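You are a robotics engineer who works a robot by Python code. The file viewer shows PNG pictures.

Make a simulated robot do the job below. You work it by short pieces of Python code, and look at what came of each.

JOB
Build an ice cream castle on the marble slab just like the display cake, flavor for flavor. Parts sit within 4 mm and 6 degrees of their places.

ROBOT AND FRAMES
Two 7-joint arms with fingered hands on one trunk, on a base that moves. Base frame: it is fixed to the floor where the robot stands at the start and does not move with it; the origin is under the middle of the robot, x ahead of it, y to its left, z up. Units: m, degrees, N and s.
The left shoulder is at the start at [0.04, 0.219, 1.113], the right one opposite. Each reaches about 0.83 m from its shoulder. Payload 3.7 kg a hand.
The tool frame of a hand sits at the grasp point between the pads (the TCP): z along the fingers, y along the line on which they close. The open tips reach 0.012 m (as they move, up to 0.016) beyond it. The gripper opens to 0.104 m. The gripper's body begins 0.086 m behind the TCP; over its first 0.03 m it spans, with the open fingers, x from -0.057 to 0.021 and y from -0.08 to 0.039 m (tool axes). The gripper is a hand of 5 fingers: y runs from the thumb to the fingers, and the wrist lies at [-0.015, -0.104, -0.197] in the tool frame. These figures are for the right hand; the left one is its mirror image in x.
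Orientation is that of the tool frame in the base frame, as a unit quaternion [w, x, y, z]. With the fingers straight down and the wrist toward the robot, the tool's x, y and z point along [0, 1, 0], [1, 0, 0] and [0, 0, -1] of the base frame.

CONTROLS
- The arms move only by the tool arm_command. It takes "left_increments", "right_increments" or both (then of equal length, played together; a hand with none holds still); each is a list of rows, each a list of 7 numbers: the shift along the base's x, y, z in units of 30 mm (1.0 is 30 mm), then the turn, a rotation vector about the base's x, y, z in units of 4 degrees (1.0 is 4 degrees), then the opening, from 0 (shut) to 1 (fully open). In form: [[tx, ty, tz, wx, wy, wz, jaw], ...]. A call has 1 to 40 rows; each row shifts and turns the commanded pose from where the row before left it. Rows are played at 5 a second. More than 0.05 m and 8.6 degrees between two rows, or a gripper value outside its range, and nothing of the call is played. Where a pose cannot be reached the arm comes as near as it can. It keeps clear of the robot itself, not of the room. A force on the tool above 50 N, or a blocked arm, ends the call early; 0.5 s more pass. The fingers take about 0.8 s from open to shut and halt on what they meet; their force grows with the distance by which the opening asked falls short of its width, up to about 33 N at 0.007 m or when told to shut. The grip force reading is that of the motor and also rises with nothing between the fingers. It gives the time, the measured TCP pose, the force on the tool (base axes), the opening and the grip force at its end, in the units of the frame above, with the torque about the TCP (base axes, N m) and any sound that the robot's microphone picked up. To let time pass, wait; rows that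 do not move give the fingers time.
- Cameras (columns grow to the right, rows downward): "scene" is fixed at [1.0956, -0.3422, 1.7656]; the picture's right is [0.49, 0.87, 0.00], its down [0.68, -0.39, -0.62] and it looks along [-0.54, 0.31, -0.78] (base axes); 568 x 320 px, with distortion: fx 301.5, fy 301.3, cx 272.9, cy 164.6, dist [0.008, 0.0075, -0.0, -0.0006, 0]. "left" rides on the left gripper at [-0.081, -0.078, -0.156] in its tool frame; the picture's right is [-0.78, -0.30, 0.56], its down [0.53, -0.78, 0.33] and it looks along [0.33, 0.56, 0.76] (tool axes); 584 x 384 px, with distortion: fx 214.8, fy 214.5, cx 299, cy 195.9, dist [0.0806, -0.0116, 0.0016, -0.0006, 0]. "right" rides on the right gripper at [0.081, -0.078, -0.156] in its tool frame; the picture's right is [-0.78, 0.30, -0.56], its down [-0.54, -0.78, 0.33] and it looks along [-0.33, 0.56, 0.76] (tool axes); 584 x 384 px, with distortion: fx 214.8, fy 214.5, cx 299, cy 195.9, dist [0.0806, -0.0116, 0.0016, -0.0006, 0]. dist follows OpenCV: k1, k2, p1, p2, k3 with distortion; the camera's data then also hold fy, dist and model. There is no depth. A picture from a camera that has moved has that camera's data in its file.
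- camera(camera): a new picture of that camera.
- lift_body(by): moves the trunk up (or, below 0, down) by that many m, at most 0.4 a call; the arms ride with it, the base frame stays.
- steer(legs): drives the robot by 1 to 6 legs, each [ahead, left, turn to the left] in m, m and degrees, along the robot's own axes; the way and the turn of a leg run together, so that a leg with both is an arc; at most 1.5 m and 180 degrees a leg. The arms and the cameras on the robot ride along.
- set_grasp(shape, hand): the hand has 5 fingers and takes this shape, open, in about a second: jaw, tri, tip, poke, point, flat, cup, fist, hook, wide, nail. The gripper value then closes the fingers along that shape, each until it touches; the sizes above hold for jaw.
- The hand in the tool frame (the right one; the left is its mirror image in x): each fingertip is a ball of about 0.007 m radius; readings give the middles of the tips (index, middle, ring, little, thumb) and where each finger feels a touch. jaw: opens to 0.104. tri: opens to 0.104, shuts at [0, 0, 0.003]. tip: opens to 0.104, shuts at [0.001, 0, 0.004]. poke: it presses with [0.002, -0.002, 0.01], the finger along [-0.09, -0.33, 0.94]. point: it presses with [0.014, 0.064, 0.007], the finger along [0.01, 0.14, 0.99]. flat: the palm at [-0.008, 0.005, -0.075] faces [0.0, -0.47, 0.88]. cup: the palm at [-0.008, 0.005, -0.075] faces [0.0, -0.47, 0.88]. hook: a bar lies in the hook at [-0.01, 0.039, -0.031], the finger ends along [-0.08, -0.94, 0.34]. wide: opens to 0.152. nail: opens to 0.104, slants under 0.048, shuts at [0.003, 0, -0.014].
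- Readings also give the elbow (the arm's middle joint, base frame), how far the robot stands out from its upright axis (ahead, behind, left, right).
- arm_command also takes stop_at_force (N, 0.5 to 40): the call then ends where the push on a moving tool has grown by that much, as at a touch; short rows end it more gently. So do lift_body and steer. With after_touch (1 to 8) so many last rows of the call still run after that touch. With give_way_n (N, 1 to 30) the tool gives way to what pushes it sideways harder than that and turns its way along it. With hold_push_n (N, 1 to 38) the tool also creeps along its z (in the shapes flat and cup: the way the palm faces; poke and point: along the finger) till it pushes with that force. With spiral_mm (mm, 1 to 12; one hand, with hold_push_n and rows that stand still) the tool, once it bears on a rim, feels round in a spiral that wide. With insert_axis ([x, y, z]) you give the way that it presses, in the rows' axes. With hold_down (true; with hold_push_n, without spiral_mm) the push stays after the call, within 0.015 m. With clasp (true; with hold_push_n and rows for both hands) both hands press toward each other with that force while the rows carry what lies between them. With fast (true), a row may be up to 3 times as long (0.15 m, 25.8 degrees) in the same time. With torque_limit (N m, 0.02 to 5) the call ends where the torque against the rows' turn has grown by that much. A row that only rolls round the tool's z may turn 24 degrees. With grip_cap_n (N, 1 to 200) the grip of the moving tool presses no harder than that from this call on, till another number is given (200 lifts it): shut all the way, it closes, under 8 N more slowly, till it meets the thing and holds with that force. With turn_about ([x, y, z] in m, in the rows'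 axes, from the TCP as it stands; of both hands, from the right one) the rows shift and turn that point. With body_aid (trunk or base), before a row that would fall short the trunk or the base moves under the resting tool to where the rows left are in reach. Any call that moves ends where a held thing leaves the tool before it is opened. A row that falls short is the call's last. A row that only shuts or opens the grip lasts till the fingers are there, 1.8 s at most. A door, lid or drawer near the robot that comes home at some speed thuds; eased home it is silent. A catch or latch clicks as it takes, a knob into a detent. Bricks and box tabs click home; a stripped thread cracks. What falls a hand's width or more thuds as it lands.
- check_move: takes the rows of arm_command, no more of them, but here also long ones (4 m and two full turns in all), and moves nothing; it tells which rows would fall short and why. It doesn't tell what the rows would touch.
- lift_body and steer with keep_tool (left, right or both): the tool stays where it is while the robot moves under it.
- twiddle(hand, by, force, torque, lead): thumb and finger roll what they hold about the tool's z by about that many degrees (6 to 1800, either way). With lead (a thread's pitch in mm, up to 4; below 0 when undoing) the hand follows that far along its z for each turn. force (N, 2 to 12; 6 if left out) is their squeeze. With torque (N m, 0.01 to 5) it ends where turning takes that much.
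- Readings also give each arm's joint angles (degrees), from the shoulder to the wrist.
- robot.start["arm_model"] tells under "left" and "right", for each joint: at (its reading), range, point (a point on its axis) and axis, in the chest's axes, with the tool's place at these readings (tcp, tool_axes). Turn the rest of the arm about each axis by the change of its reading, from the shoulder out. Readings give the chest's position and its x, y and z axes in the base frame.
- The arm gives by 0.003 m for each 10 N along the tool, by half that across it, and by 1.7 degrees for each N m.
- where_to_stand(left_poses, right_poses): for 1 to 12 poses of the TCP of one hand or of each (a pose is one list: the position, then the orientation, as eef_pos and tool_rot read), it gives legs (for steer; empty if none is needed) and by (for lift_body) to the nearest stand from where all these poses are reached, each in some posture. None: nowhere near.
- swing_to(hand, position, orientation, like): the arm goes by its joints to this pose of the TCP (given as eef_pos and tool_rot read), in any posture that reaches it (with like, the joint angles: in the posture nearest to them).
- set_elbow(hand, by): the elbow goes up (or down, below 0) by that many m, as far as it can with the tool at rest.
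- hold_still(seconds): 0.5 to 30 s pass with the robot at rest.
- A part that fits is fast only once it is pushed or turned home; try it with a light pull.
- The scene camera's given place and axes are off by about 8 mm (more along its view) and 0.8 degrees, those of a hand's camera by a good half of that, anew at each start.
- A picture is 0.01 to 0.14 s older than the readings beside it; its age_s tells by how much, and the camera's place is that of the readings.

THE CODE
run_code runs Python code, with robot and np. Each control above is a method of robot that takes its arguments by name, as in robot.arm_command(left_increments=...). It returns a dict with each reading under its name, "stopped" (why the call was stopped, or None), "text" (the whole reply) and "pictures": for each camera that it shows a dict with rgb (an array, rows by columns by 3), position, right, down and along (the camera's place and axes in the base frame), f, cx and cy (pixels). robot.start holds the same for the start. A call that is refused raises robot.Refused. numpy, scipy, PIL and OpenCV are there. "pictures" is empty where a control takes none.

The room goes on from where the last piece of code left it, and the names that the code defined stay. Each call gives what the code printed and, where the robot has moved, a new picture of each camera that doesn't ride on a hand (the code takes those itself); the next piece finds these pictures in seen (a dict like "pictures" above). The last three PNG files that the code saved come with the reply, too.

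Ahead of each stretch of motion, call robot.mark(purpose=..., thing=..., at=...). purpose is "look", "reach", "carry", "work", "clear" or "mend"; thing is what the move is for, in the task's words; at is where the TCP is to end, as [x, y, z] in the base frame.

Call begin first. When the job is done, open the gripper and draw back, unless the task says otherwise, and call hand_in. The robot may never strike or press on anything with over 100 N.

Request:
begin()

```text
The code runs in /workdir/runs/start0.
time_s: 0.0
left_eef_pos: [0.4039, 0.3171, 1.152]
left_tool_rot: [0.0, 0.707, 0.707, -0.001]
left_force: [-0.4, 0.3, 1.4]
left_moment: [0.01, 0.0, 0.01]
left_opening: 0.1037
left_finger_force: 0.0
left_shape: jaw
left_fingertips: [[-0.0057, 0.0584, 0.0024], [0.0116, 0.0592, 0.0042], [0.0272, 0.0599, 0.0006], [0.0427, 0.0571, -0.0197], [0.0003, -0.0592, 0.0019]]
left_joint angles: [88.3, 61.6, -34.3, 113.7, 81.2, -115.2, 41.5]
left_elbow: [0.2013, 0.4947, 1.1233]
right_eef_pos: [0.357, -0.0546, 1.238]
right_tool_rot: [0.0, 0.707, 0.707, -0.001]
right_force: [-0.3, -0.1, -0.5]
right_moment: [0.0, 0.0, 0.0]
right_opening: 0.1036
right_finger_force: 0.1
right_shape: jaw
right_fingertips: [[0.0059, 0.0579, 0.0033], [-0.0115, 0.0596, 0.0044], [-0.0285, 0.0588, 0.0006], [-0.0428, 0.057, -0.0187], [0.0003, -0.0583, 0.0018]]
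right_joint angles: [131.9, 25.4, -71.2, 102.3, 99.3, -109.4, 79.3]
right_elbow: [0.2575, -0.3372, 1.3141]
trunk travel left (down, up): [-0.35, 0.121]
robot x, y, heading: [0.0014, -0.0004, 0.3]
stands out: [0.48, 0.374, 0.572, 0.404]
chest position: [0.001, 0.0011, 1.1117]
chest axes: [[1.0, 0.0, -0.0012], [0.0, 1.0, -0.0012], [0.0012, 0.0012, 1.0]]
at 0 s; pictures: scene
```

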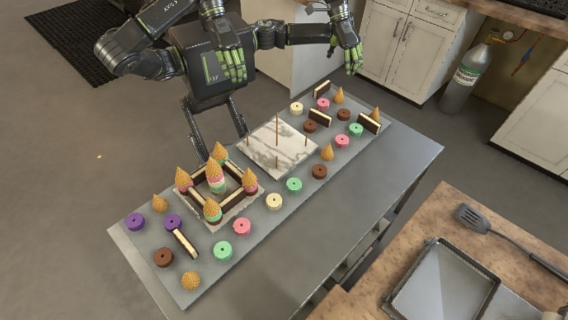

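```python
from PIL import Image
import cv2, json
print({k:(v if k not in('pictures',) else None) for k,v in robot.start.items() if k not in ('text','pictures')})
P={}
for c in ['scene','left','right']:
    r=robot.camera(camera=c)
    P[c]=r['pictures'][c]
    print(c,{k:v for k,v in P[c].items() if k!='rgb'})
def save(im,name,s=2,box=None):
    if box: im=im[box[1]:box[3],box[0]:box[2]]
    Image.fromarray(im).resize((int(im.shape[1]*s),int(im.shape[0]*s)),Image.BICUBIC).save(name)
save(P['scene']['rgb'],'s.png',4,(100,60,420,320))
save(P['left']['rgb'],'l.png',2)
save(P['right']['rgb'],'r.png',2)
```

```text
{'stopped': None, 'time_s': 0.0, 'left_eef_pos': [0.4039, 0.3171, 1.152], 'left_tool_rot': [0.0, 0.707, 0.707, -0.001], 'left_force': [-0.4, 0.3, 1.4], 'left_moment': [0.01, 0.0, 0.01], 'left_opening': 0.1037, 'left_finger_force': 0.0, 'left_shape': 'jaw', 'left_fingertips': [[-0.0057, 0.0584, 0.0024], [0.0116, 0.0592, 0.0042], [0.0272, 0.0599, 0.0006], [0.0427, 0.0571, -0.0197], [0.0003, -0.0592, 0.0019]], 'left_joint angles': [88.3, 61.6, -34.3, 113.7, 81.2, -115.2, 41.5], 'left_elbow': [0.2013, 0.4947, 1.1233], 'right_eef_pos': [0.357, -0.0546, 1.238], 'right_tool_rot': [0.0, 0.707, 0.707, -0.001], 'right_force': [-0.3, -0.1, -0.5], 'right_moment': [0.0, 0.0, 0.0], 'right_opening': 0.1036, 'right_finger_force': 0.1, 'right_shape': 'jaw', 'right_fingertips': [[0.0059, 0.0579, 0.0033], [-0.0115, 0.0596, 0.0044], [-0.0285, 0.0588, 0.0006], [-0.0428, 0.057, -0.0187], [0.0003, -0.0583, 0.0018]], 'right_joint angles': [131.9, 25.4, -71.2, 102.3, 99.3, -109.4, 79.3], 'right_elbow': [0.2575, -0.3372, 1.3141], 'trunk travel left (down, up)': [-0.35, 0.121], 'robot x, y, heading': [0.0014, -0.0004, 0.3], 'stands out': [0.48, 0.374, 0.572, 0.404], 'chest position': [0.001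, 0.0011, 1.1117], 'chest axes': [[1.0, 0.0, -0.0012], [0.0, 1.0, -0.0012], [0.0012, 0.0012, 1.0]], 'arm_model': {'left': {'at': [88.27, 61.59, -34.34, 113.68, 81.19, -115.17, 41.45], 'range': [[-66.0, 170.0], [-23.0, 147.0], [-147.0, 147.0], [2.0, 144.0], [-164.0, 164.0], [-115.0, 115.0], [-172.0, 172.0]], 'point': [[0.0387, 0.1493, 0.0008], [0.0387, 0.2178, 0.0009], [0.0839, 0.3015, -0.0003], [0.1999, 0.4914, 0.0131], [0.2395, 0.4492, 0.0894], [0.2963, 0.3297, 0.2382], [0.3294, 0.3298, 0.1943]], 'axis': [[0.0, -1.0, -0.0012], [0.0289, -0.0012, 0.9996], [-0.4756, -0.8796, 0.0127], [0.7096, -0.3922, -0.5853], [-0.285, 0.5999, -0.7475], [-0.528, -0.7492, -0.3999], [-0.6028, -0.0011, 0.7979]], 'slides': [False, False, False, False, False, False, False], 'tcp': [0.401, 0.315, 0.0411], 'tool_axes': [[-0.0003, 1.0, 0.0011], [1.0, 0.0003, 0.0013], [0.0013, 0.0011, -1.0]]}, 'right': {'at': [131.91, 25.45, -71.16, 102.34, 99.25, -109.36, 79.33], 'range': [[-66.0, 170.0], [-23.0, 147.0], [-147.0, 147.0], [2.0, 144.0], [-164.0, 164.0], [-115.0, 115.0], [-172.0, 172.0]], 'point': [[0.0387, -0.1519, 0.0005], [0.0387, -0.2205, 0.0004], [0.1025, -0.2614, 0.0578], [0.2533, -0.3399, 0.2021], [0.2612, -0.2579, 0.2509], [0.2494, -0.0734, 0.325], [0.2826, -0.0734, 0.2811]], 'axis': [[0.0, -1.0, -0.0012], [0.6689, 0.0009, -0.7433], [0.6712, -0.4304, 0.6035], [-0.7362, -0.2923, 0.6104], [-0.0592, 0.9263, 0.3721], [0.7837, -0.1877, 0.592], [0.6029, 0.0013, -0.7978]], 'slides': [False, False, False, False, False, False, False], 'tcp': [0.3542, -0.0581, 0.128], 'tool_axes': [[0.0013, 1.0, 0.0026], [1.0, -0.0013, 0.0014], [0.0014, 0.0026, -1.0]]}}}
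scene {'position': array([ 1.0956, -0.3422,  1.7656]), 'right': array([0.495 , 0.8689, 0.    ]), 'down': array([ 0.6803, -0.3876, -0.622 ]), 'along': array([-0.5405,  0.3079, -0.783 ]), 'f': 301.5, 'cx': 272.9, 'cy': 164.6, 'fy': 301.3, 'dist': array([ 0.008 ,  0.0075, -0.    , -0.0006,  0.    ]), 'model': 'radial', 'age_s': 0.035}
left {'position': array([0.3255, 0.2364, 1.3072]), 'right': array([-0.2952, -0.7766, -0.5567]), 'down': array([-0.7781,  0.5335, -0.3316]), 'along': array([ 0.5545,  0.3352, -0.7617]), 'f': 214.8, 'cx': 299.0, 'cy': 195.9, 'fy': 214.5, 'dist': array([ 0.0806, -0.0116,  0.0016, -0.0006,  0.    ]), 'model': 'radial', 'age_s': 0.033}
right {'position': array([0.2808, 0.0262, 1.3949]), 'right': array([ 0.2961, -0.7762,  0.5565]), 'down': array([-0.7778, -0.5342, -0.3313]), 'along': array([ 0.5545, -0.3348, -0.762 ]), 'f': 214.8, 'cx': 299.0, 'cy': 195.9, 'fy': 214.5, 'dist': array([ 0.0806, -0.0116,  0.0016, -0.0006,  0.    ]), 'model': 'radial', 'age_s': 0.029}
at 0 s; pictures: s.png, l.png, r.png
```

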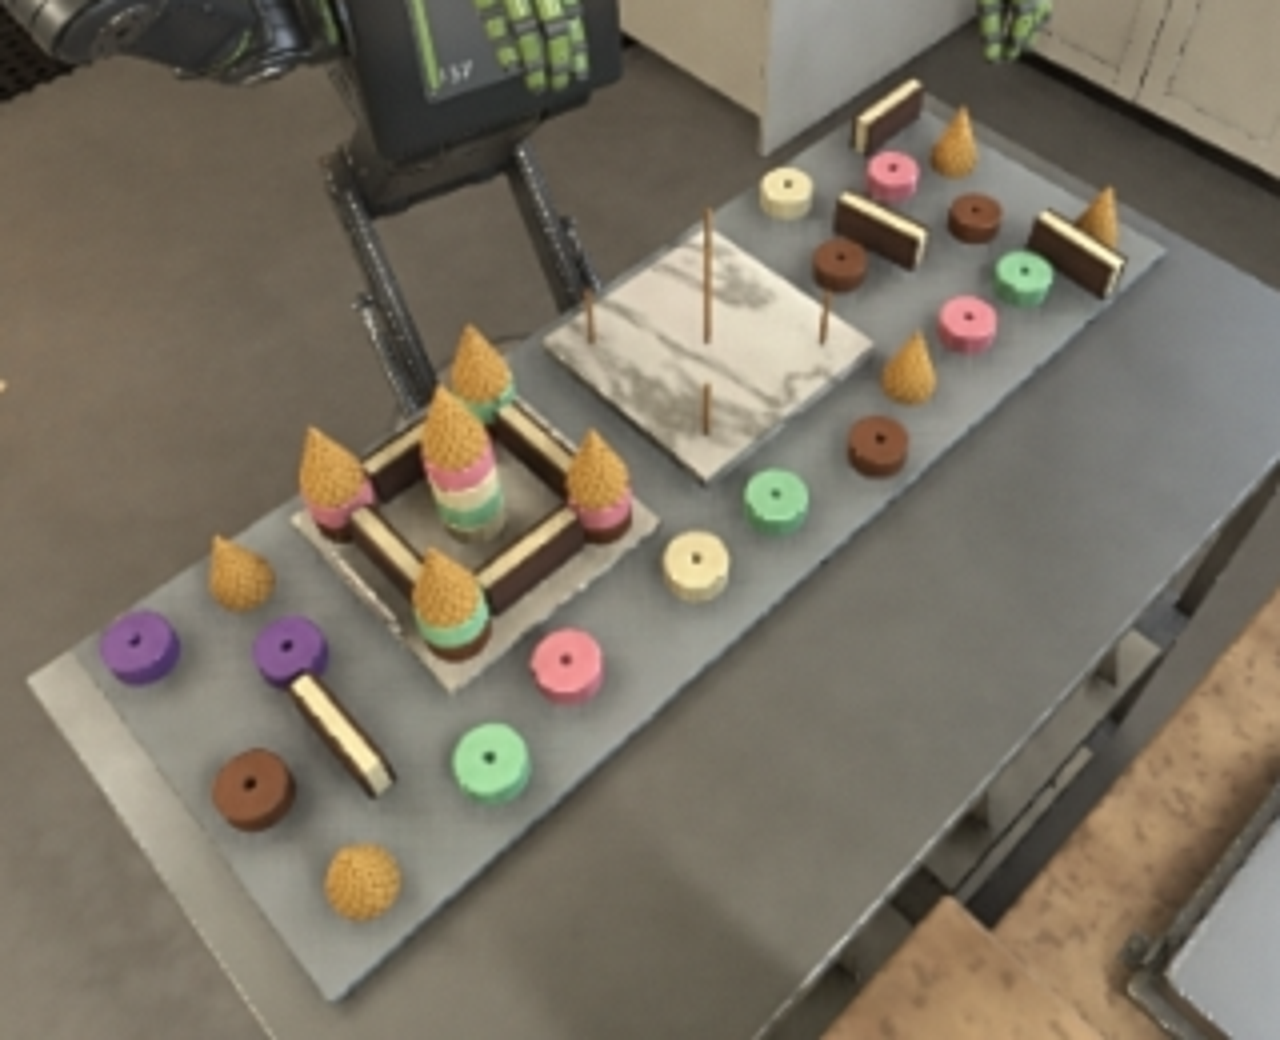

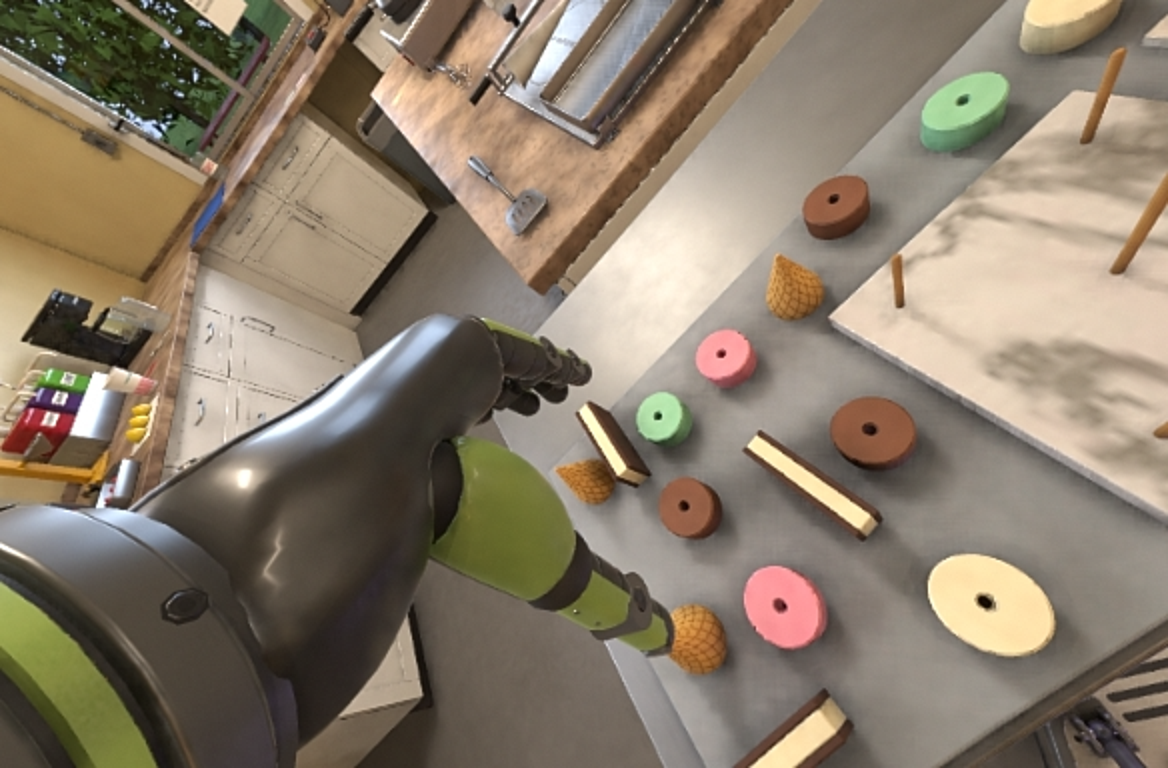

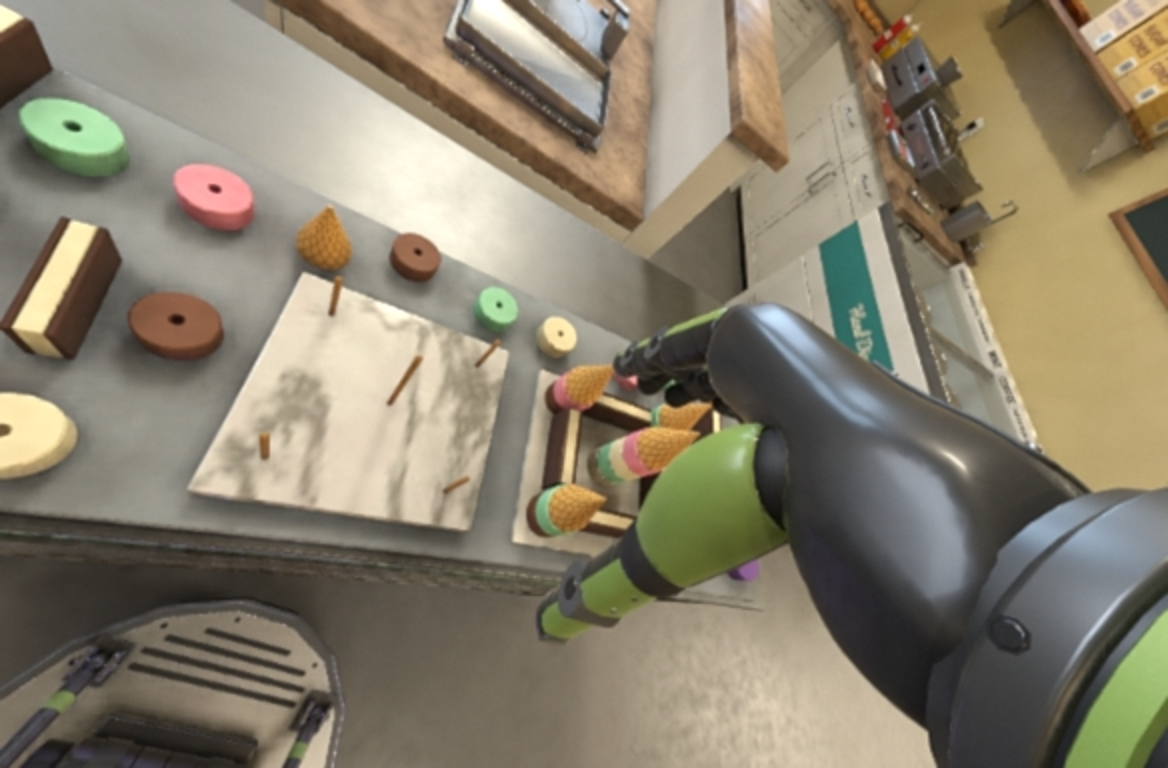

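```python
def shot(c,n=4):
    L=[robot.camera(camera=c)['pictures'][c] for _ in range(n)]
    p=dict(L[-1]); p['rgb']=np.clip(np.mean([l['rgb'].astype(float) for l in L],0)+.5,0,255).astype(np.uint8)
    return p
for c in P: P[c]=shot(c,8)
P0=dict(P)
def save(im,name,s=2,box=None):
    if box: im=im[box[1]:box[3],box[0]:box[2]]
    Image.fromarray(im).resize((int(im.shape[1]*s),int(im.shape[0]*s)),Image.LANCZOS).save(name)
save(P['scene']['rgb'],'s.png',10,(165,130,275,240))
save(P['right']['rgb'],'r.png',8,(240,165,390,300))
save(P['scene']['rgb'],'s2.png',8,(225,70,400,195))
```

```text
at 0 s; pictures: s.png, r.png, s2.png
```

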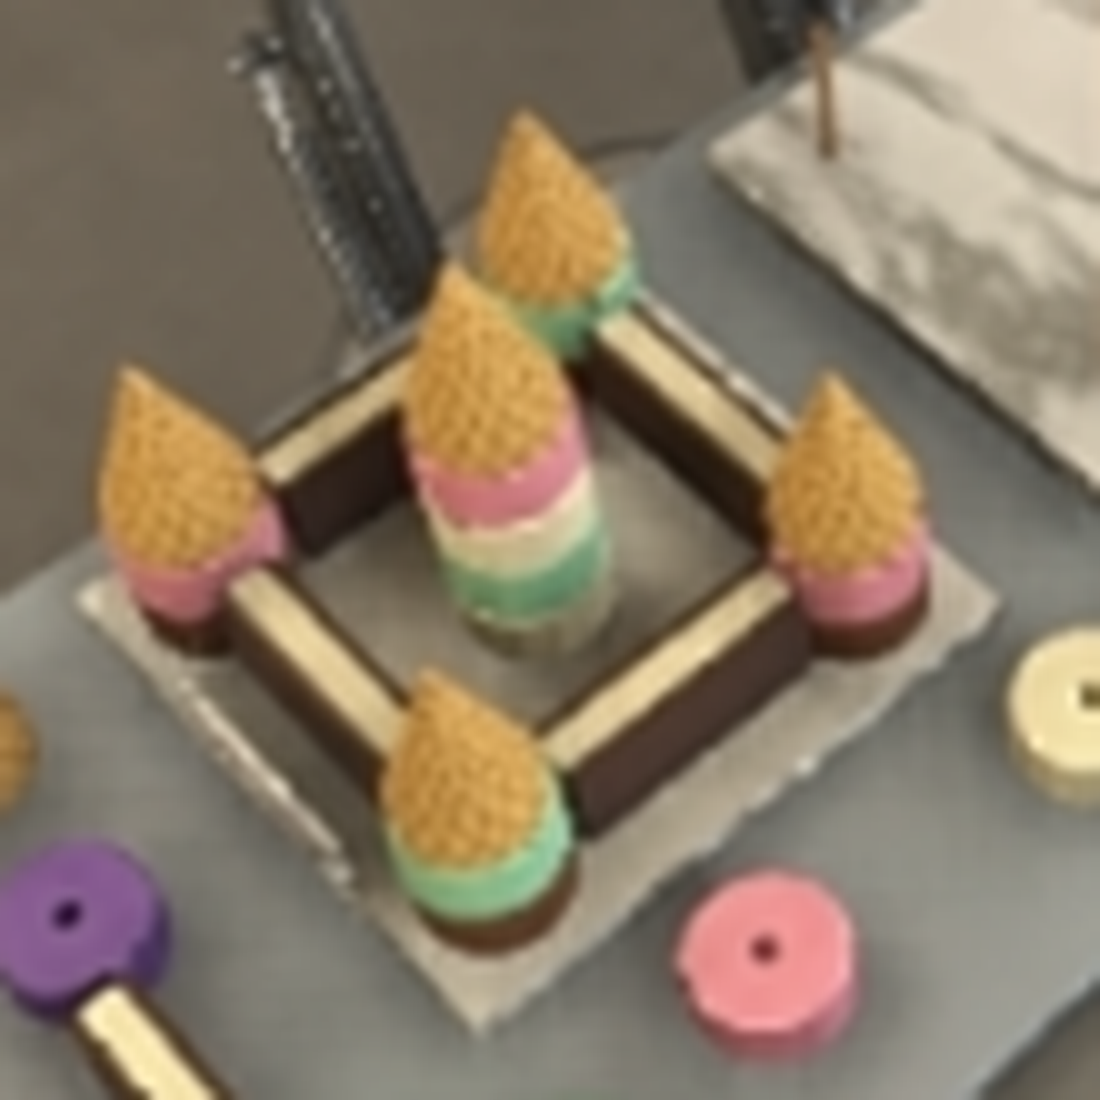

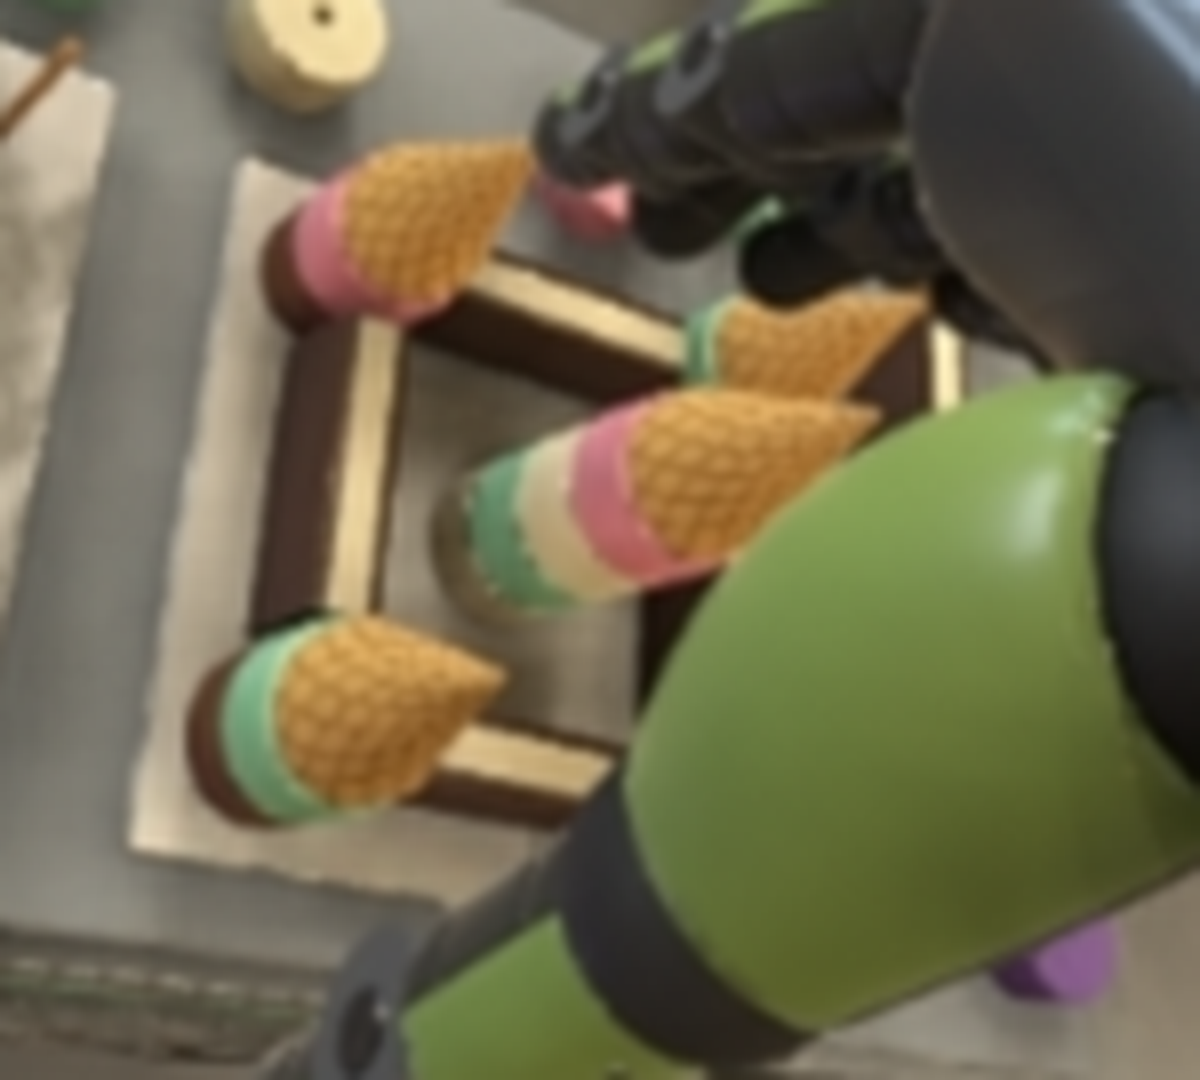

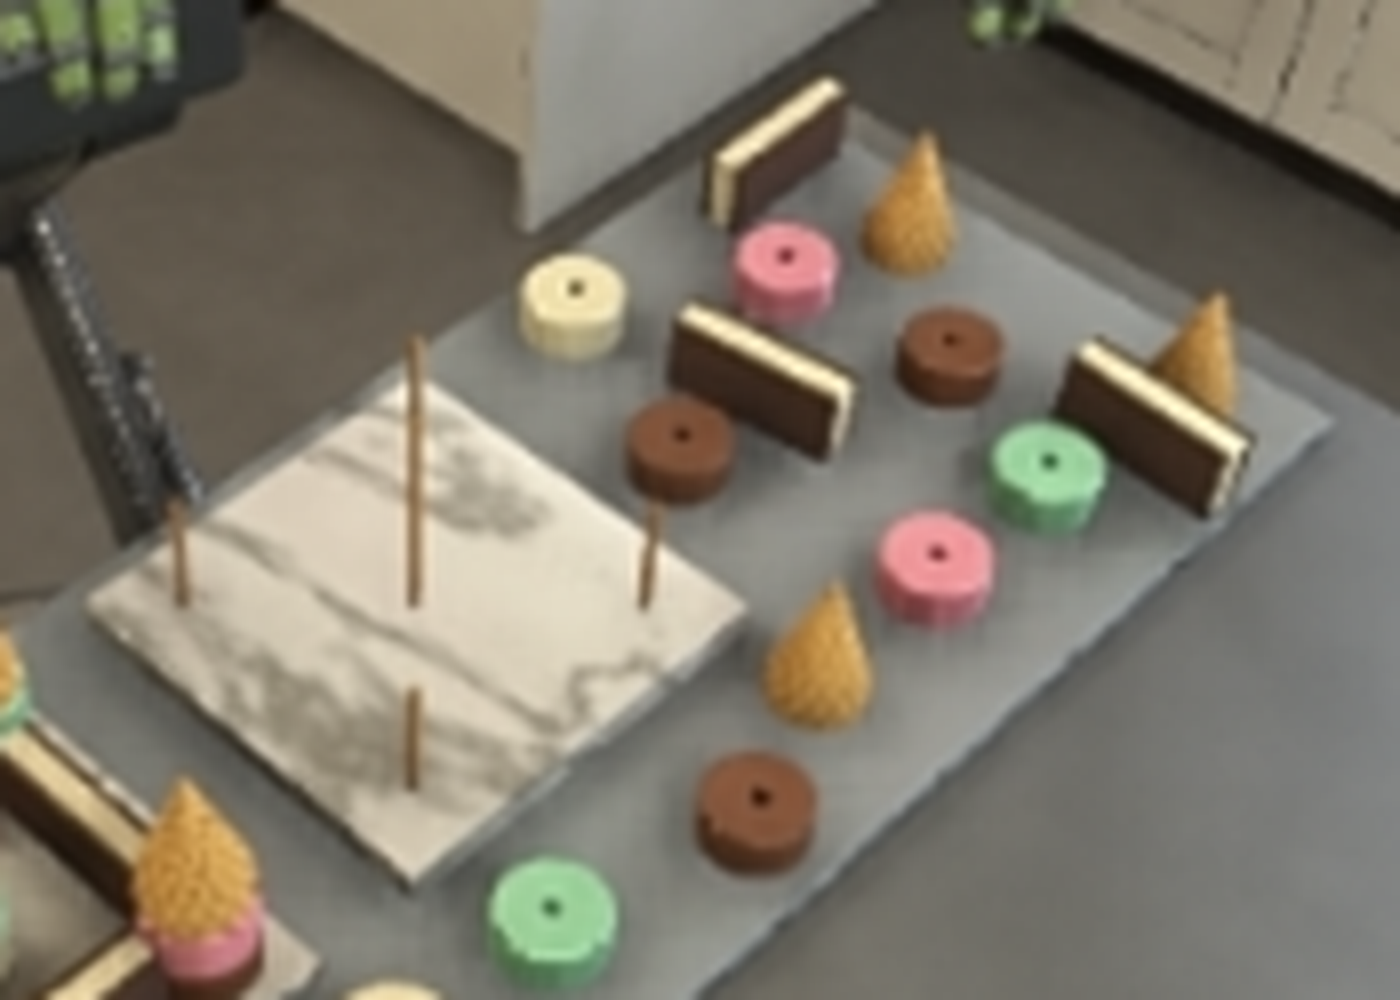

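```python
from scipy.spatial.transform import Rotation as Rot
from scipy.optimize import least_squares
def KD(p): return np.array([[p['f'],0,p['cx']],[0,p['fy'],p['cy']],[0,0,1.]]),np.array(p['dist'],float)
def Rc(p):
    M=np.array([p['right'],p['down'],p['along']]).T
    U,S,Vt=np.linalg.svd(M); return U@Vt
def ray(p,uv):
    K,D=KD(p); n=cv2.undistortPointsIter(np.array([[uv]],float),K,D,None,None,(3,50,1e-9))[0,0]
    d=Rc(p)@np.array([n[0],n[1],1]); return np.array(p['position']),d/np.linalg.norm(d)
def proj(p,X):
    X=np.atleast_2d(np.array(X,float)); K,D=KD(p)
    c=(X-p['position'])@Rc(p)
    x=c[:,0]/c[:,2]; y=c[:,1]/c[:,2]; r2=x*x+y*y
    k=1+D[0]*r2+D[1]*r2*r2
    xd=x*k+2*D[2]*x*y+D[3]*(r2+2*x*x); yd=y*k+D[2]*(r2+2*y*y)+2*D[3]*x*y
    return np.stack([K[0,0]*xd+K[0,2],K[1,1]*yd+K[1,2]],1)
def onz(p,uv,z):
    o,d=ray(p,uv); return o+d*(z-o[2])/d[2]
def tri(obs):
    A=np.zeros((3,3));b=np.zeros(3);R=[]
    for p,uv in obs:
        o,d=ray(p,uv);M=np.eye(3)-np.outer(d,d);A+=M;b+=M@o;R.append((M,o))
    X=np.linalg.solve(A,b); return X,[round(float(np.linalg.norm(M@(X-o)))*1000,1) for M,o in R]
np.set_printoptions(precision=4,suppress=True,linewidth=160)
def z2(x,y,s=2,box=(0,0)): return ((x+.5)/s-.5+box[0],(y+.5)/s-.5+box[1])
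S2=lambda x,y:z2(x,y,8,(225,70)); S1=lambda x,y:z2(x,y,10,(165,130)); S0=lambda x,y:z2(x,y,4,(100,60))
F={ 'pegC_b':dict(scene=S2(414,604),left=z2(1117,271),right=z2(391,403)),
 'pegC_t':dict(scene=S2(417,340),right=z2(418,358)),
 'pegFL_b':dict(scene=S2(645,606),left=z2(900,305),right=z2(332,314)),
 'pegFL_t':dict(scene=S2(656,508),left=z2(897,258),right=z2(338,280)),
 'pegFR_b':dict(scene=S2(412,788),left=z2(1086,141),right=z2(477,365)),
 'pegFR_t':dict(scene=S2(413,690),left=z2(1120,51),right=z2(497,342)),
 'pegNR_b':dict(scene=S2(183,604),right=z2(446,490)),
 'pegNR_t':dict(scene=S2(175,506),right=z2(467,480)),
 'slabFL':dict(scene=S2(745,606),left=z2(831,317),right=z2(304,273)),
 'slabFR':dict(scene=S2(411,880),left=z2(1074,91),right=z2(508,351)),
 'slabNR':dict(scene=S2(87,603),right=z2(469,528)),
 'choc1':dict(scene=S2(682,435),left=z2(869,429),right=z2(177,320)),
 'choc3':dict(scene=S2(760,797),left=z2(833,199),right=z2(417,252)),
 'mint2':dict(scene=S2(552,907),left=z2(963,100),right=z2(498,305)),
 'straw2':dict(scene=S2(937,552),left=z2(721,353),right=z2(215,188)),
 'mint1':dict(scene=S2(1049,461),left=z2(657,416),right=z2(73,126)),
 'van1':dict(scene=S2(576,288),left=z2(986,601),right=z2(3,430)),
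 'choc2':dict(scene=S2(951,340),left=z2(684,506)),
 'straw1':dict(scene=S2(786,256),left=z2(780,605)),
 'cone3':dict(scene=S2(835,578),left=z2(778,254),right=z2(330,205)),
 'van2':dict(scene=S0(696,558),right=z2(322,14,8,(240,165))),
 'dC':dict(scene=S1(452,260),right=z2(880,412,8,(240,165))),
 'dFL':dict(scene=S1(832,372),right=z2(535,152,8,(240,165))),
 'dNL':dict(scene=S1(523,110),right=z2(508,678,8,(240,165))),
 'dFR':dict(scene=S1(425,668),right=z2(930,298,8,(240,165))),
}
for k,v in F.items(): print(k,*tri([(P0[c],uv) for c,uv in v.items()]))
```

```text
pegC_b [0.4518 0.0394 0.9366] [2.0, 5.1, 5.8]
pegC_t [0.4395 0.0402 1.0885] [5.2, 5.2]
pegFL_b [0.5045 0.1307 0.9362] [2.1, 4.3, 5.3]
pegFL_t [0.5044 0.1307 1.0005] [1.9, 3.9, 4.7]
pegFR_b [ 0.5429 -0.0135  0.9347] [1.7, 4.8, 5.0]
pegFR_t [ 0.5426 -0.0133  1.0007] [1.7, 3.8, 3.7]
pegNR_b [ 0.4019 -0.0543  0.943 ] [0.3, 0.3]
pegNR_t [ 0.4011 -0.0542  1.0061] [0.7, 0.7]
slabFL [0.5272 0.1713 0.9361] [1.8, 4.4, 5.2]
slabFR [ 0.5844 -0.0374  0.9332] [1.9, 4.8, 4.9]
slabNR [ 0.3794 -0.0926  0.9429] [0.0, 0.0]
choc1 [0.427  0.2026 0.9456] [2.3, 3.8, 5.4]
choc3 [0.6254 0.1099 0.942 ] [1.5, 3.8, 4.4]
mint2 [0.6302 0.0029 0.9417] [1.3, 3.8, 3.9]
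straw2 [0.5501 0.2616 0.9454] [2.5, 4.0, 5.1]
mint1 [0.5289 0.3447 0.9452] [3.2, 3.8, 5.3]
van1 [0.3146 0.2123 0.9494] [3.0, 4.0, 6.4]
choc2 [0.436  0.3588 0.9467] [1.3, 1.3]
straw1 [0.3447 0.3223 0.9499] [1.1, 1.1]
cone3 [0.5721 0.1794 0.9926] [2.0, 4.6, 5.4]
van2 [ 0.653  -0.0868  0.9458] [0.5, 0.5]
dC [ 0.5218 -0.2226  1.1049] [0.8, 0.8]
dFL [ 0.5713 -0.1311  1.0502] [0.4, 0.4]
dNL [ 0.4305 -0.1702  1.0552] [0.2, 0.2]
dFR [ 0.6132 -0.2764  1.0549] [1.1, 1.1]
at 0 s; pictures: none, as the robot has not moved
```

```python
def adj(p,d):
    q=dict(p); R=Rc(p); q['position']=np.array(p['position'])+R@d[:3]; R2=R@Rot.from_rotvec(d[3:6]).as_matrix()
    q['right'],q['down'],q['along']=R2.T; return q
names=[k for k in F if k!='pegC_t']
X0=np.array([tri([(P0[c],uv) for c,uv in F[k].items()])[0] for k in names])
cams=['scene','left','right']
sig={'scene':[.005,.005,.008,.008,.008,.008],'left':[.003,.003,.004,.005,.005,.005],'right':[.003,.003,.004,.005,.005,.005]}
def res(v):
    C={c:adj(P0[c],v[6*i:6*i+6]) for i,c in enumerate(cams)}; X=v[18:].reshape(-1,3); r=[]
    for i,c in enumerate(cams): r+=list(v[6*i:6*i+6]/sig[c])
    for k,x in zip(names,X):
        for c,uv in F[k].items(): r+=list((proj(C[c],x)[0]-uv)/0.4)
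    D=dict(zip(names,X))
    tops=[D[k][2] for k in ['choc1','choc2','choc3','mint1','mint2','straw1','straw2','van1','van2']]
    r+=list((np.array(tops)-np.mean(tops))/.0005)
    b=[D[k][2] for k in names if k.endswith('_b') or k.startswith('slab')]
    r+=list((np.array(b)-np.mean(b))/.001)
    return np.array(r)
s=least_squares(res,np.r_[np.zeros(18),X0.ravel()],loss='soft_l1',x_scale=0.01)
print(s.cost,s.x[:18].reshape(3,6))
C0={c:adj(P0[c],s.x[6*i:6*i+6]) for i,c in enumerate(cams)}
for k in F: print(k,*tri([(C0[c],uv) for c,uv in F[k].items()]))
def ortho(p,z,x0=.15,x1=.85,y0=-.62,y1=.62,r=.001):
    xs=np.arange(x1,x0,-r); ys=np.arange(y1,y0,-r); Xg,Yg=np.meshgrid(xs,ys,indexing='ij')
    uv=proj(p,np.stack([Xg.ravel(),Yg.ravel(),np.full(Xg.size,z)],1)).reshape(*Xg.shape,2).astype(np.float32)
    return cv2.remap(p['rgb'],uv[...,0],uv[...,1],cv2.INTER_CUBIC)
im=ortho(C0['scene'],.946)
for x in np.arange(.2,.85,.1): cv2.line(im,(0,int(round((.85-x)*1000))),(1240,int(round((.85-x)*1000))),(255,255,0),1); cv2.putText(im,'%.1f'%x,(2,int((.85-x)*1000)-3),0,.5,(255,255,0))
for y in np.arange(-.6,.61,.1): cv2.line(im,(int(round((.62-y)*1000)),0),(int(round((.62-y)*1000)),700),(255,255,0),1); cv2.putText(im,'%.1f'%y,(int((.62-y)*1000)+2,12),0,.5,(255,255,0))
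Image.fromarray(im).save('o.png')
for uv in [(180,602),(240,604),(300,630),(340,690)]: print(onz(C0['right'],z2(*uv),0.15),onz(C0['right'],z2(*uv),0.25))
```

```text
11.117230843427327 [[ 0.0007 -0.0026 -0.0053 -0.0138 -0.0011 -0.0022]
 [ 0.0008 -0.0022  0.0012  0.0017  0.0007 -0.0027]
 [-0.0018  0.0008 -0.0011 -0.0052 -0.0006 -0.0008]]
pegC_b [0.4555 0.0362 0.9258] [0.3, 0.4, 0.6]
pegC_t [0.4414 0.0399 1.0762] [3.9, 3.9]
pegFL_b [0.5091 0.1291 0.9255] [0.6, 0.2, 0.3]
pegFL_t [0.5088 0.1291 0.9915] [0.2, 0.3, 0.3]
pegFR_b [ 0.5479 -0.0173  0.9252] [0.5, 0.2, 0.5]
pegFR_t [ 0.5475 -0.0169  0.9928] [0.9, 0.7, 1.0]
pegNR_b [ 0.4023 -0.0569  0.9256] [0.3, 0.3]
pegNR_t [ 0.4017 -0.0568  0.9908] [0.6, 0.6]
slabFL [0.5321 0.1704 0.9255] [0.1, 0.4, 0.4]
slabFR [ 0.5899 -0.0414  0.9242] [0.9, 0.3, 1.0]
slabNR [ 0.3791 -0.0962  0.9254] [0.5, 0.5]
choc1 [0.4303 0.2024 0.9333] [0.0, 0.3, 0.3]
choc3 [0.6313 0.108  0.9331] [0.3, 0.4, 0.5]
mint2 [ 0.6361 -0.0004  0.9333] [0.5, 0.7, 0.8]
straw2 [0.5551 0.2622 0.935 ] [0.0, 0.2, 0.1]
mint1 [0.5335 0.3468 0.9342] [0.1, 0.3, 0.3]
van1 [0.315  0.2128 0.9346] [0.8, 0.2, 0.6]
choc2 [0.4414 0.3589 0.9341] [0.5, 0.5]
straw1 [0.3477 0.3227 0.9342] [0.1, 0.1]
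cone3 [0.5773 0.1786 0.984 ] [0.2, 0.7, 0.7]
van2 [ 0.6579 -0.0897  0.933 ] [0.5, 0.5]
dC [ 0.5247 -0.2278  1.0962] [0.1, 0.1]
dFL [ 0.575  -0.1348  1.0399] [0.6, 0.6]
dNL [ 0.432  -0.1752  1.0434] [0.8, 0.8]
dFR [ 0.6169 -0.2821  1.0457] [0.2, 0.2]
[0.2146 0.1372 0.15  ] [0.2197 0.1284 0.25  ]
[0.2377 0.051  0.15  ] [0.241  0.0491 0.25  ]
[ 0.2265 -0.0732  0.15  ] [ 0.2308 -0.0651  0.25  ]
[ 0.1539 -0.208   0.15  ] [ 0.1639 -0.189   0.25  ]
at 0 s; pictures: o.png
```

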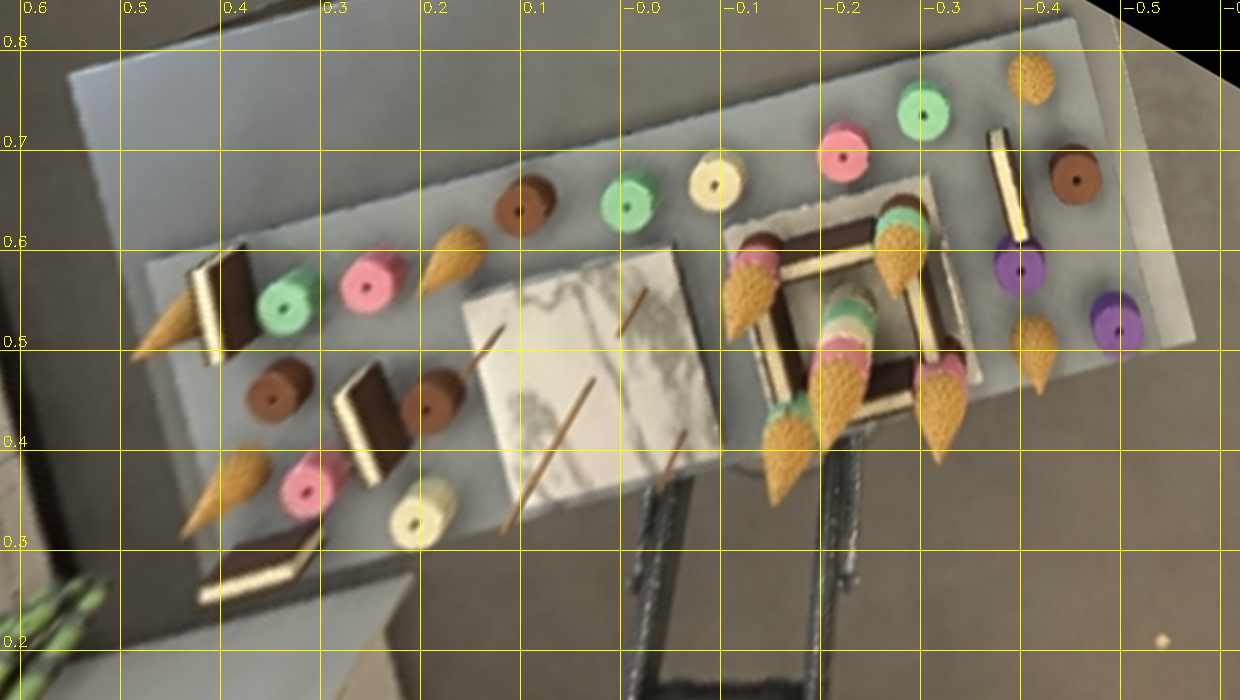

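```python
AM=robot.start['arm_model']
R0=np.array([[0,1,0],[1,0,0],[0,0,-1.]]).T
def Rt(yaw,pitch=0,roll=0):
    # pitch>0: fingers lean forward (wrist lower/back); roll about tool y
    return Rot.from_euler('z',yaw,degrees=True).as_matrix()@Rot.from_euler('y',-pitch,degrees=True).as_matrix()@Rot.from_euler('x',roll,degrees=True).as_matrix()@R0
def rod(a,t):
    K=np.array([[0,-a[2],a[1]],[a[2],0,-a[0]],[-a[1],a[0],0]]); return np.eye(3)+np.sin(t)*K+(1-np.cos(t))*K@K
def fk(h,q):
    m=AM[h]; R=np.eye(3); t=np.zeros(3); pts=[];axs=[]
    for i in range(7):
        a=np.array(m['axis'][i]);a/=np.linalg.norm(a); p=np.array(m['point'][i])
        pts.append(R@p+t);axs.append(R@a)
        Ri=rod(a,np.radians(q[i]-m['at'][i])); t=R@(p-Ri@p)+t; R=R@Ri
    return R@np.array(m['tcp'])+t,R@np.array(m['tool_axes']).T,np.array(pts),np.array(axs)
def ik(h,p,R,q0=None):
    m=AM[h]; rg=np.array(m['range']); q0=np.clip(np.array(m['at'] if q0 is None else q0,float),rg[:,0]+1,rg[:,1]-1)
    mid=rg.mean(1); w=(rg[:,1]-rg[:,0])/2
    def f(q):
        a,b,_,_=fk(h,q); return np.r_[(a-p)*1000,Rot.from_matrix(b@R.T).as_rotvec()*200,((q-mid)/w)**3*.5]
    s=least_squares(f,q0,bounds=(rg[:,0],rg[:,1]),max_nfev=60); return s.x,np.linalg.norm(s.fun[:6])
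TH=15.3
Tm=Rot.from_euler('z',TH,degrees=True).as_matrix()
sc=C0['scene']
parts={'van1':(.315,.2128),'choc1':(.4303,.2024),'choc2':(.4414,.3589),'choc3':(.6313,.108),'mint1':(.5335,.3468),'mint2':(.6361,-.0004),'straw1':(.3477,.3227),'straw2':(.5551,.2622),'van2':(.6579,-.0897)}
for k,uv in dict(straw3=S0(566,660),mint3=S0(490,758),choc4=S0(250,784),pur1=S0(287,646),pur2=S0(135,640)).items(): parts[k]=tuple(onz(sc,uv,.934)[:2])
for k,uv in dict(cone1=S2(928,132),cone2=S2(1221,291),cone3=S2(835,578),cone4=S0(355,845),cone5=S0(217,537)).items(): parts[k]=tuple(onz(sc,uv,.984)[:2])
for k,(a,b) in dict(wallA=(S2(722,160),S2(835,84)),wallB=(S2(686,312),S2(850,386)),wallC=(S2(1088,349),S2(1245,446)),wallD=(S0(301,681),S0(375,767))).items():
    A,B=onz(sc,a,.955),onz(sc,b,.955); parts[k]=tuple((A+B)[:2]/2); print(k,A,B,np.linalg.norm(A-B),np.degrees(np.arctan2(*(B-A)[1::-1])))
parts.update(C=(.4555,.0362),FL=(.5091,.1291),FR=(.5478,-.0172),NR=(.402,-.0569),NL=(.363,.0895))
for k,v in parts.items(): print(k,np.array(v),(Tm.T@np.r_[v,0])[:2])
o,d=ray(C0['right'],F['pegC_t']['right']); t=(np.array([.4555,.0362])-o[:2])@d[:2]/(d[:2]@d[:2]); print('pegC top',o+t*d)
print('floor',[onz(sc,uv,0) for uv in [(96,88),(22,18),(140,68),(291,117),(262,85)]])
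print('table',[onz(sc,uv,.905) for uv in [(107,230),(443,147),(330,83)]])
```

```text
wallA [0.2869 0.3212 0.955 ] [0.2636 0.4116 0.955 ] 0.09328784837444071 104.45737966708116
wallB [0.3763 0.2383 0.955 ] [0.4597 0.278  0.955 ] 0.09238743924314631 25.444208142810922
wallC [0.4962 0.3955 0.955 ] [0.5855 0.4169 0.955 ] 0.09180802064610914 13.483960212801083
wallD [ 0.6177 -0.3997  0.955 ] [ 0.7061 -0.3756  0.955 ] 0.0916791042320177 15.242762967876107
van1 [0.315  0.2128] [0.36   0.1221]
choc1 [0.4303 0.2024] [0.4685 0.0817]
choc2 [0.4414 0.3589] [0.5205 0.2297]
choc3 [0.6313 0.108 ] [ 0.6374 -0.0624]
mint1 [0.5335 0.3468] [0.6061 0.1937]
mint2 [ 0.6361 -0.0004] [ 0.6134 -0.1682]
straw1 [0.3477 0.3227] [0.4205 0.2195]
straw2 [0.5551 0.2622] [0.6046 0.1064]
van2 [ 0.6579 -0.0897] [ 0.6109 -0.2601]
straw3 [ 0.6879 -0.2209] [ 0.6052 -0.3946]
mint3 [ 0.7306 -0.3022] [ 0.6249 -0.4843]
choc4 [ 0.6641 -0.4577] [ 0.5198 -0.6168]
pur1 [ 0.572  -0.4012] [ 0.4459 -0.5379]
pur2 [ 0.5097 -0.5005] [ 0.3595 -0.6173]
cone1 [0.3493 0.4029] [0.4433 0.2964]
cone2 [0.5173 0.4518] [0.6182 0.2993]
cone3 [0.5772 0.1785] [0.6038 0.0198]
cone4 [ 0.7632 -0.4039] [ 0.6295 -0.591 ]
cone5 [ 0.4874 -0.4153] [ 0.3606 -0.5292]
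wallA [0.2752 0.3664] [0.3621 0.2808]
wallB [0.418  0.2582] [0.4713 0.1388]
wallC [0.5408 0.4062] [0.6288 0.2491]
wallD [ 0.6619 -0.3876] [ 0.5362 -0.5486]
C [0.4555 0.0362] [ 0.4489 -0.0853]
FL [0.5091 0.1291] [ 0.5251 -0.0098]
FR [ 0.5478 -0.0172] [ 0.5238 -0.1611]
NR [ 0.402  -0.0569] [ 0.3727 -0.161 ]
NL [0.363  0.0895] [ 0.3738 -0.0095]
pegC top [0.4555 0.0371 1.045 ]
floor [array([-1.6642, -0.641 ,  0.    ]), array([-3.3992, -1.1405,  0.    ]), array([-1.7776, -0.2112,  0.    ]), array([-0.4597,  0.7166,  0.    ]), array([-0.9582,  0.7066,  0.    ])]
table [array([ 0.4851, -0.5853,  0.905 ]), array([0.7597, 0.5912, 0.905 ]), array([0.2326, 0.4491, 0.905 ])]
at 0 s; pictures: none, as the robot has not moved
```

```python
def uvof(k): return (Tm.T@np.r_[parts[k],0])[:2]
def test(h,k,z,yaw,st,pitch=0):
    p=np.r_[uvof(k)-st[:2],z-1.1117-st[2]]
    q,e=ik(h,p,Rt(yaw,pitch)); rg=np.array(AM[h]['range']); mg=np.minimum(q-rg[:,0],rg[:,1]-q)
    return '%s %s z%.2f yaw%d e%.1f minmargin %d(J%d) q=%s elbow z %.2f'%(h,k,z,yaw,e,mg.min(),mg.argmin()+1,np.round(q).astype(int),fk(h,q)[2][3][2]+1.1117+st[2])
st=np.array([.04,-.12,.10])
for k,yw in [('van1',0),('cone1',0),('cone2',0),('mint1',0),('wallA',0),('wallB',-80),('wallC',-90),('wallC',90),('cone3',0),('NL',0),('FL',0),('C',0),('C',-45),('NR',-30)]:
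    for z in (.93,1.08): print(test('left',k,z,yw,st))
for k,yw in [('choc4',0),('choc4',-20),('cone4',0),('cone4',-25),('cone5',0),('wallD',90),('wallD',-90),('mint3',0),('choc3',20),('FR',0),('NR',0),('NR',90),('C',0),('C',45)]:
    for z in (.93,1.13): print(test('right',k,z,yw,st))
```

```text
left van1 z0.93 yaw0 e21.9 minmargin 0(J4) q=[  79   78 -103  144   37  -67   78] elbow z 1.19
left van1 z1.08 yaw0 e23.6 minmargin 0(J4) q=[ 129   77 -110  144   81  -80   67] elbow z 1.26
left cone1 z0.93 yaw0 e0.0 minmargin 25(J4) q=[ 23  95 -44 118  59 -38  42] elbow z 1.23
left cone1 z1.08 yaw0 e0.0 minmargin 24(J4) q=[ 36 101 -29 119  85 -58  28] elbow z 1.26
left cone2 z0.93 yaw0 e0.0 minmargin 53(J6) q=[ 46  56 -38  80  57 -62  13] elbow z 1.09
left cone2 z1.08 yaw0 e0.0 minmargin 35(J6) q=[ 67  58 -42  81  64 -79  13] elbow z 1.16
left mint1 z0.93 yaw0 e0.0 minmargin 45(J6) q=[ 46  51 -43  94  46 -69  31] elbow z 1.08
left mint1 z1.08 yaw0 e0.0 minmargin 39(J6) q=[ 82  58 -67  95  66 -76  35] elbow z 1.20
left wallA z0.93 yaw0 e0.0 minmargin 10(J4) q=[ 34 109 -66 133  43 -30  59] elbow z 1.29
left wallA z1.08 yaw0 e0.0 minmargin 9(J4) q=[ 69 113 -59 134  87 -59  28] elbow z 1.26
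left wallB z0.93 yaw-80 e0.0 minmargin 44(J4) q=[ 50  64 -54 100 103 -69 -55] elbow z 1.12
left wallB z1.08 yaw-80 e0.0 minmargin 33(J6) q=[ 76  66 -61 101 114 -82 -45] elbow z 1.19
left wallC z0.93 yaw-90 e10.0 minmargin 5(J4) q=[  80   27  -62    8  100  -95 -111] elbow z 1.17
left wallC z1.08 yaw-90 e8.6 minmargin 5(J4) q=[  95   28  -68    8  103 -107 -103] elbow z 1.25
left wallC z0.93 yaw90 e0.0 minmargin 6(J6) q=[  67   32  -61   62   30 -108  107] elbow z 1.11
left wallC z1.08 yaw90 e0.0 minmargin 8(J6) q=[ 103   35 -102   63   68 -107  112] elbow z 1.27
left cone3 z0.93 yaw0 e0.0 minmargin 43(J6) q=[ 71  37 -80  97  43 -72  64] elbow z 1.13
left cone3 z1.08 yaw0 e0.0 minmargin 32(J6) q=[ 90  37 -78  98  60 -83  60] elbow z 1.22
left NL z0.93 yaw0 e0.0 minmargin 0(J4) q=[  66   42  -91  144   30 -100   96] elbow z 1.11
left NL z1.08 yaw0 e4.2 minmargin 0(J4) q=[ 120   41 -101  144   75  -86  104] elbow z 1.33
left FL z0.93 yaw0 e0.0 minmargin 29(J4) q=[ 73  39 -87 114  39 -80  79] elbow z 1.14
left FL z1.08 yaw0 e0.0 minmargin 24(J6) q=[ 92  39 -79 115  60 -90  74] elbow z 1.22
left C z0.93 yaw0 e0.0 minmargin 20(J4) q=[  84   26 -102  123   41  -88  103] elbow z 1.18
left C z1.08 yaw0 e0.0 minmargin 19(J4) q=[ 114   26 -100  124   71  -84  100] elbow z 1.33
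left C z0.93 yaw-45 e0.0 minmargin 22(J4) q=[ 64  39 -78 122  49 -66  38] elbow z 1.10
left C z1.08 yaw-45 e0.0 minmargin 21(J4) q=[ 94  40 -81 123  75 -69  42] elbow z 1.23
left NR z0.93 yaw-30 e0.0 minmargin 14(J4) q=[ 78  19 -99 129  36 -83  85] elbow z 1.15
left NR z1.08 yaw-30 e0.0 minmargin 13(J4) q=[111  19 -94 130  70 -75  87] elbow z 1.32
right choc4 z0.93 yaw0 e0.0 minmargin 52(J4) q=[ 57  83 -69  92  78 -42  12] elbow z 1.19
right choc4 z1.13 yaw0 e0.0 minmargin 39(J6) q=[ 87  81 -65  90  84 -76   8] elbow z 1.22
right choc4 z0.93 yaw-20 e0.0 minmargin 46(J4) q=[ 56  82 -68  98  57 -51  47] elbow z 1.18
right choc4 z1.13 yaw-20 e0.0 minmargin 34(J6) q=[ 92  81 -71  96  72 -80  34] elbow z 1.22
right cone4 z0.93 yaw0 e0.0 minmargin 66(J4) q=[ 69  62 -73  69  77 -48   7] elbow z 1.16
right cone4 z1.13 yaw0 e0.0 minmargin 41(J6) q=[ 93  61 -72  67  80 -73   5] elbow z 1.23
right cone4 z0.93 yaw-25 e0.0 minmargin 56(J6) q=[ 67  61 -72  75  54 -58  47] elbow z 1.15
right cone4 z1.13 yaw-25 e0.0 minmargin 37(J6) q=[ 98  60 -80  73  66 -78  37] elbow z 1.24
right cone5 z0.93 yaw0 e0.0 minmargin 11(J4) q=[ 38 109 -70 133  45 -30  56] elbow z 1.28
right cone5 z1.13 yaw0 e0.0 minmargin 13(J4) q=[ 78 109 -54 130  94 -72  25] elbow z 1.24
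right wallD z0.93 yaw90 e0.0 minmargin 22(J6) q=[ 69  55 -67  48 114 -92 -99] elbow z 1.15
right wallD z1.13 yaw90 e0.0 minmargin 7(J6) q=[ 102   54  -86   45  124 -107  -88] elbow z 1.25
right wallD z0.93 yaw-90 e0.0 minmargin 17(J6) q=[  88   55 -102   89   59  -98  126] elbow z 1.20
right wallD z1.13 yaw-90 e0.0 minmargin 7(J6) q=[ 124   51 -119   87   77 -108  116] elbow z 1.32
right mint3 z0.93 yaw0 e0.0 minmargin 59(J4) q=[ 67  59 -72  85  61 -54  31] elbow z 1.15
right mint3 z1.13 yaw0 e0.0 minmargin 40(J6) q=[ 96  58 -78  83  76 -74  25] elbow z 1.24
right choc3 z0.93 yaw20 e0.0 minmargin 29(J2) q=[ 74   7 -81  69  47 -64  47] elbow z 1.13
right choc3 z1.13 yaw20 e0.0 minmargin 29(J2) q=[101   6 -85  67  73 -72  43] elbow z 1.27
right FR z0.93 yaw0 e0.0 minmargin 33(J6) q=[ 79  26 -94 109  41 -82  88] elbow z 1.16
right FR z1.13 yaw0 e0.0 minmargin 33(J6) q=[114  26 -97 107  76 -82  83] elbow z 1.33
right NR z0.93 yaw0 e0.0 minmargin 7(J4) q=[  89   21 -111  136   42  -94  120] elbow z 1.20
right NR z1.13 yaw0 e0.0 minmargin 10(J4) q=[128  25 -97 134  87 -85 109] elbow z 1.39
right NR z0.93 yaw90 e0.0 minmargin 21(J4) q=[ 61  43 -74 122  80 -62 -17] elbow z 1.10
right NR z1.13 yaw90 e0.0 minmargin 23(J4) q=[ 93  42 -70 120 109 -71  -8] elbow z 1.23
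right C z0.93 yaw0 e0.0 minmargin 26(J6) q=[  87   11 -104  114   46  -88  108] elbow z 1.19
right C z1.13 yaw0 e0.0 minmargin 31(J6) q=[122  12 -98 112  82 -83 100] elbow z 1.38
right C z0.93 yaw45 e0.0 minmargin 28(J4) q=[ 69  26 -84 115  45 -68  46] elbow z 1.11
right C z1.13 yaw45 e0.0 minmargin 30(J4) q=[105  26 -84 113  81 -70  48] elbow z 1.29
at 0 s; pictures: none, as the robot has not moved
```

```python
r=robot.start
def chest(r): return np.array(r['chest position']),np.array(r['chest axes']).T
im=cv2.resize(P0['scene']['rgb'][0:130,80:380],None,fx=5,fy=5,interpolation=cv2.INTER_CUBIC).copy()
cp,cR=chest(r)
for h in ('left','right'):
    p,R,pts,_=fk(h,r[h+'_joint angles']); W=np.vstack([pts,p])@cR.T+cp
    for w,uv in zip(W,proj(sc,W)):
        d=(w-sc['position'])@sc['along']; c=tuple(int(x) for x in (uv-[80,0]+.5)*5)
        cv2.circle(im,c,3,(255,0,0),-1); cv2.circle(im,c,int(.045*301/d*5),(255,255,0),1)
Image.fromarray(im).save('a.png')
```

```text
at 0 s; pictures: a.png
```

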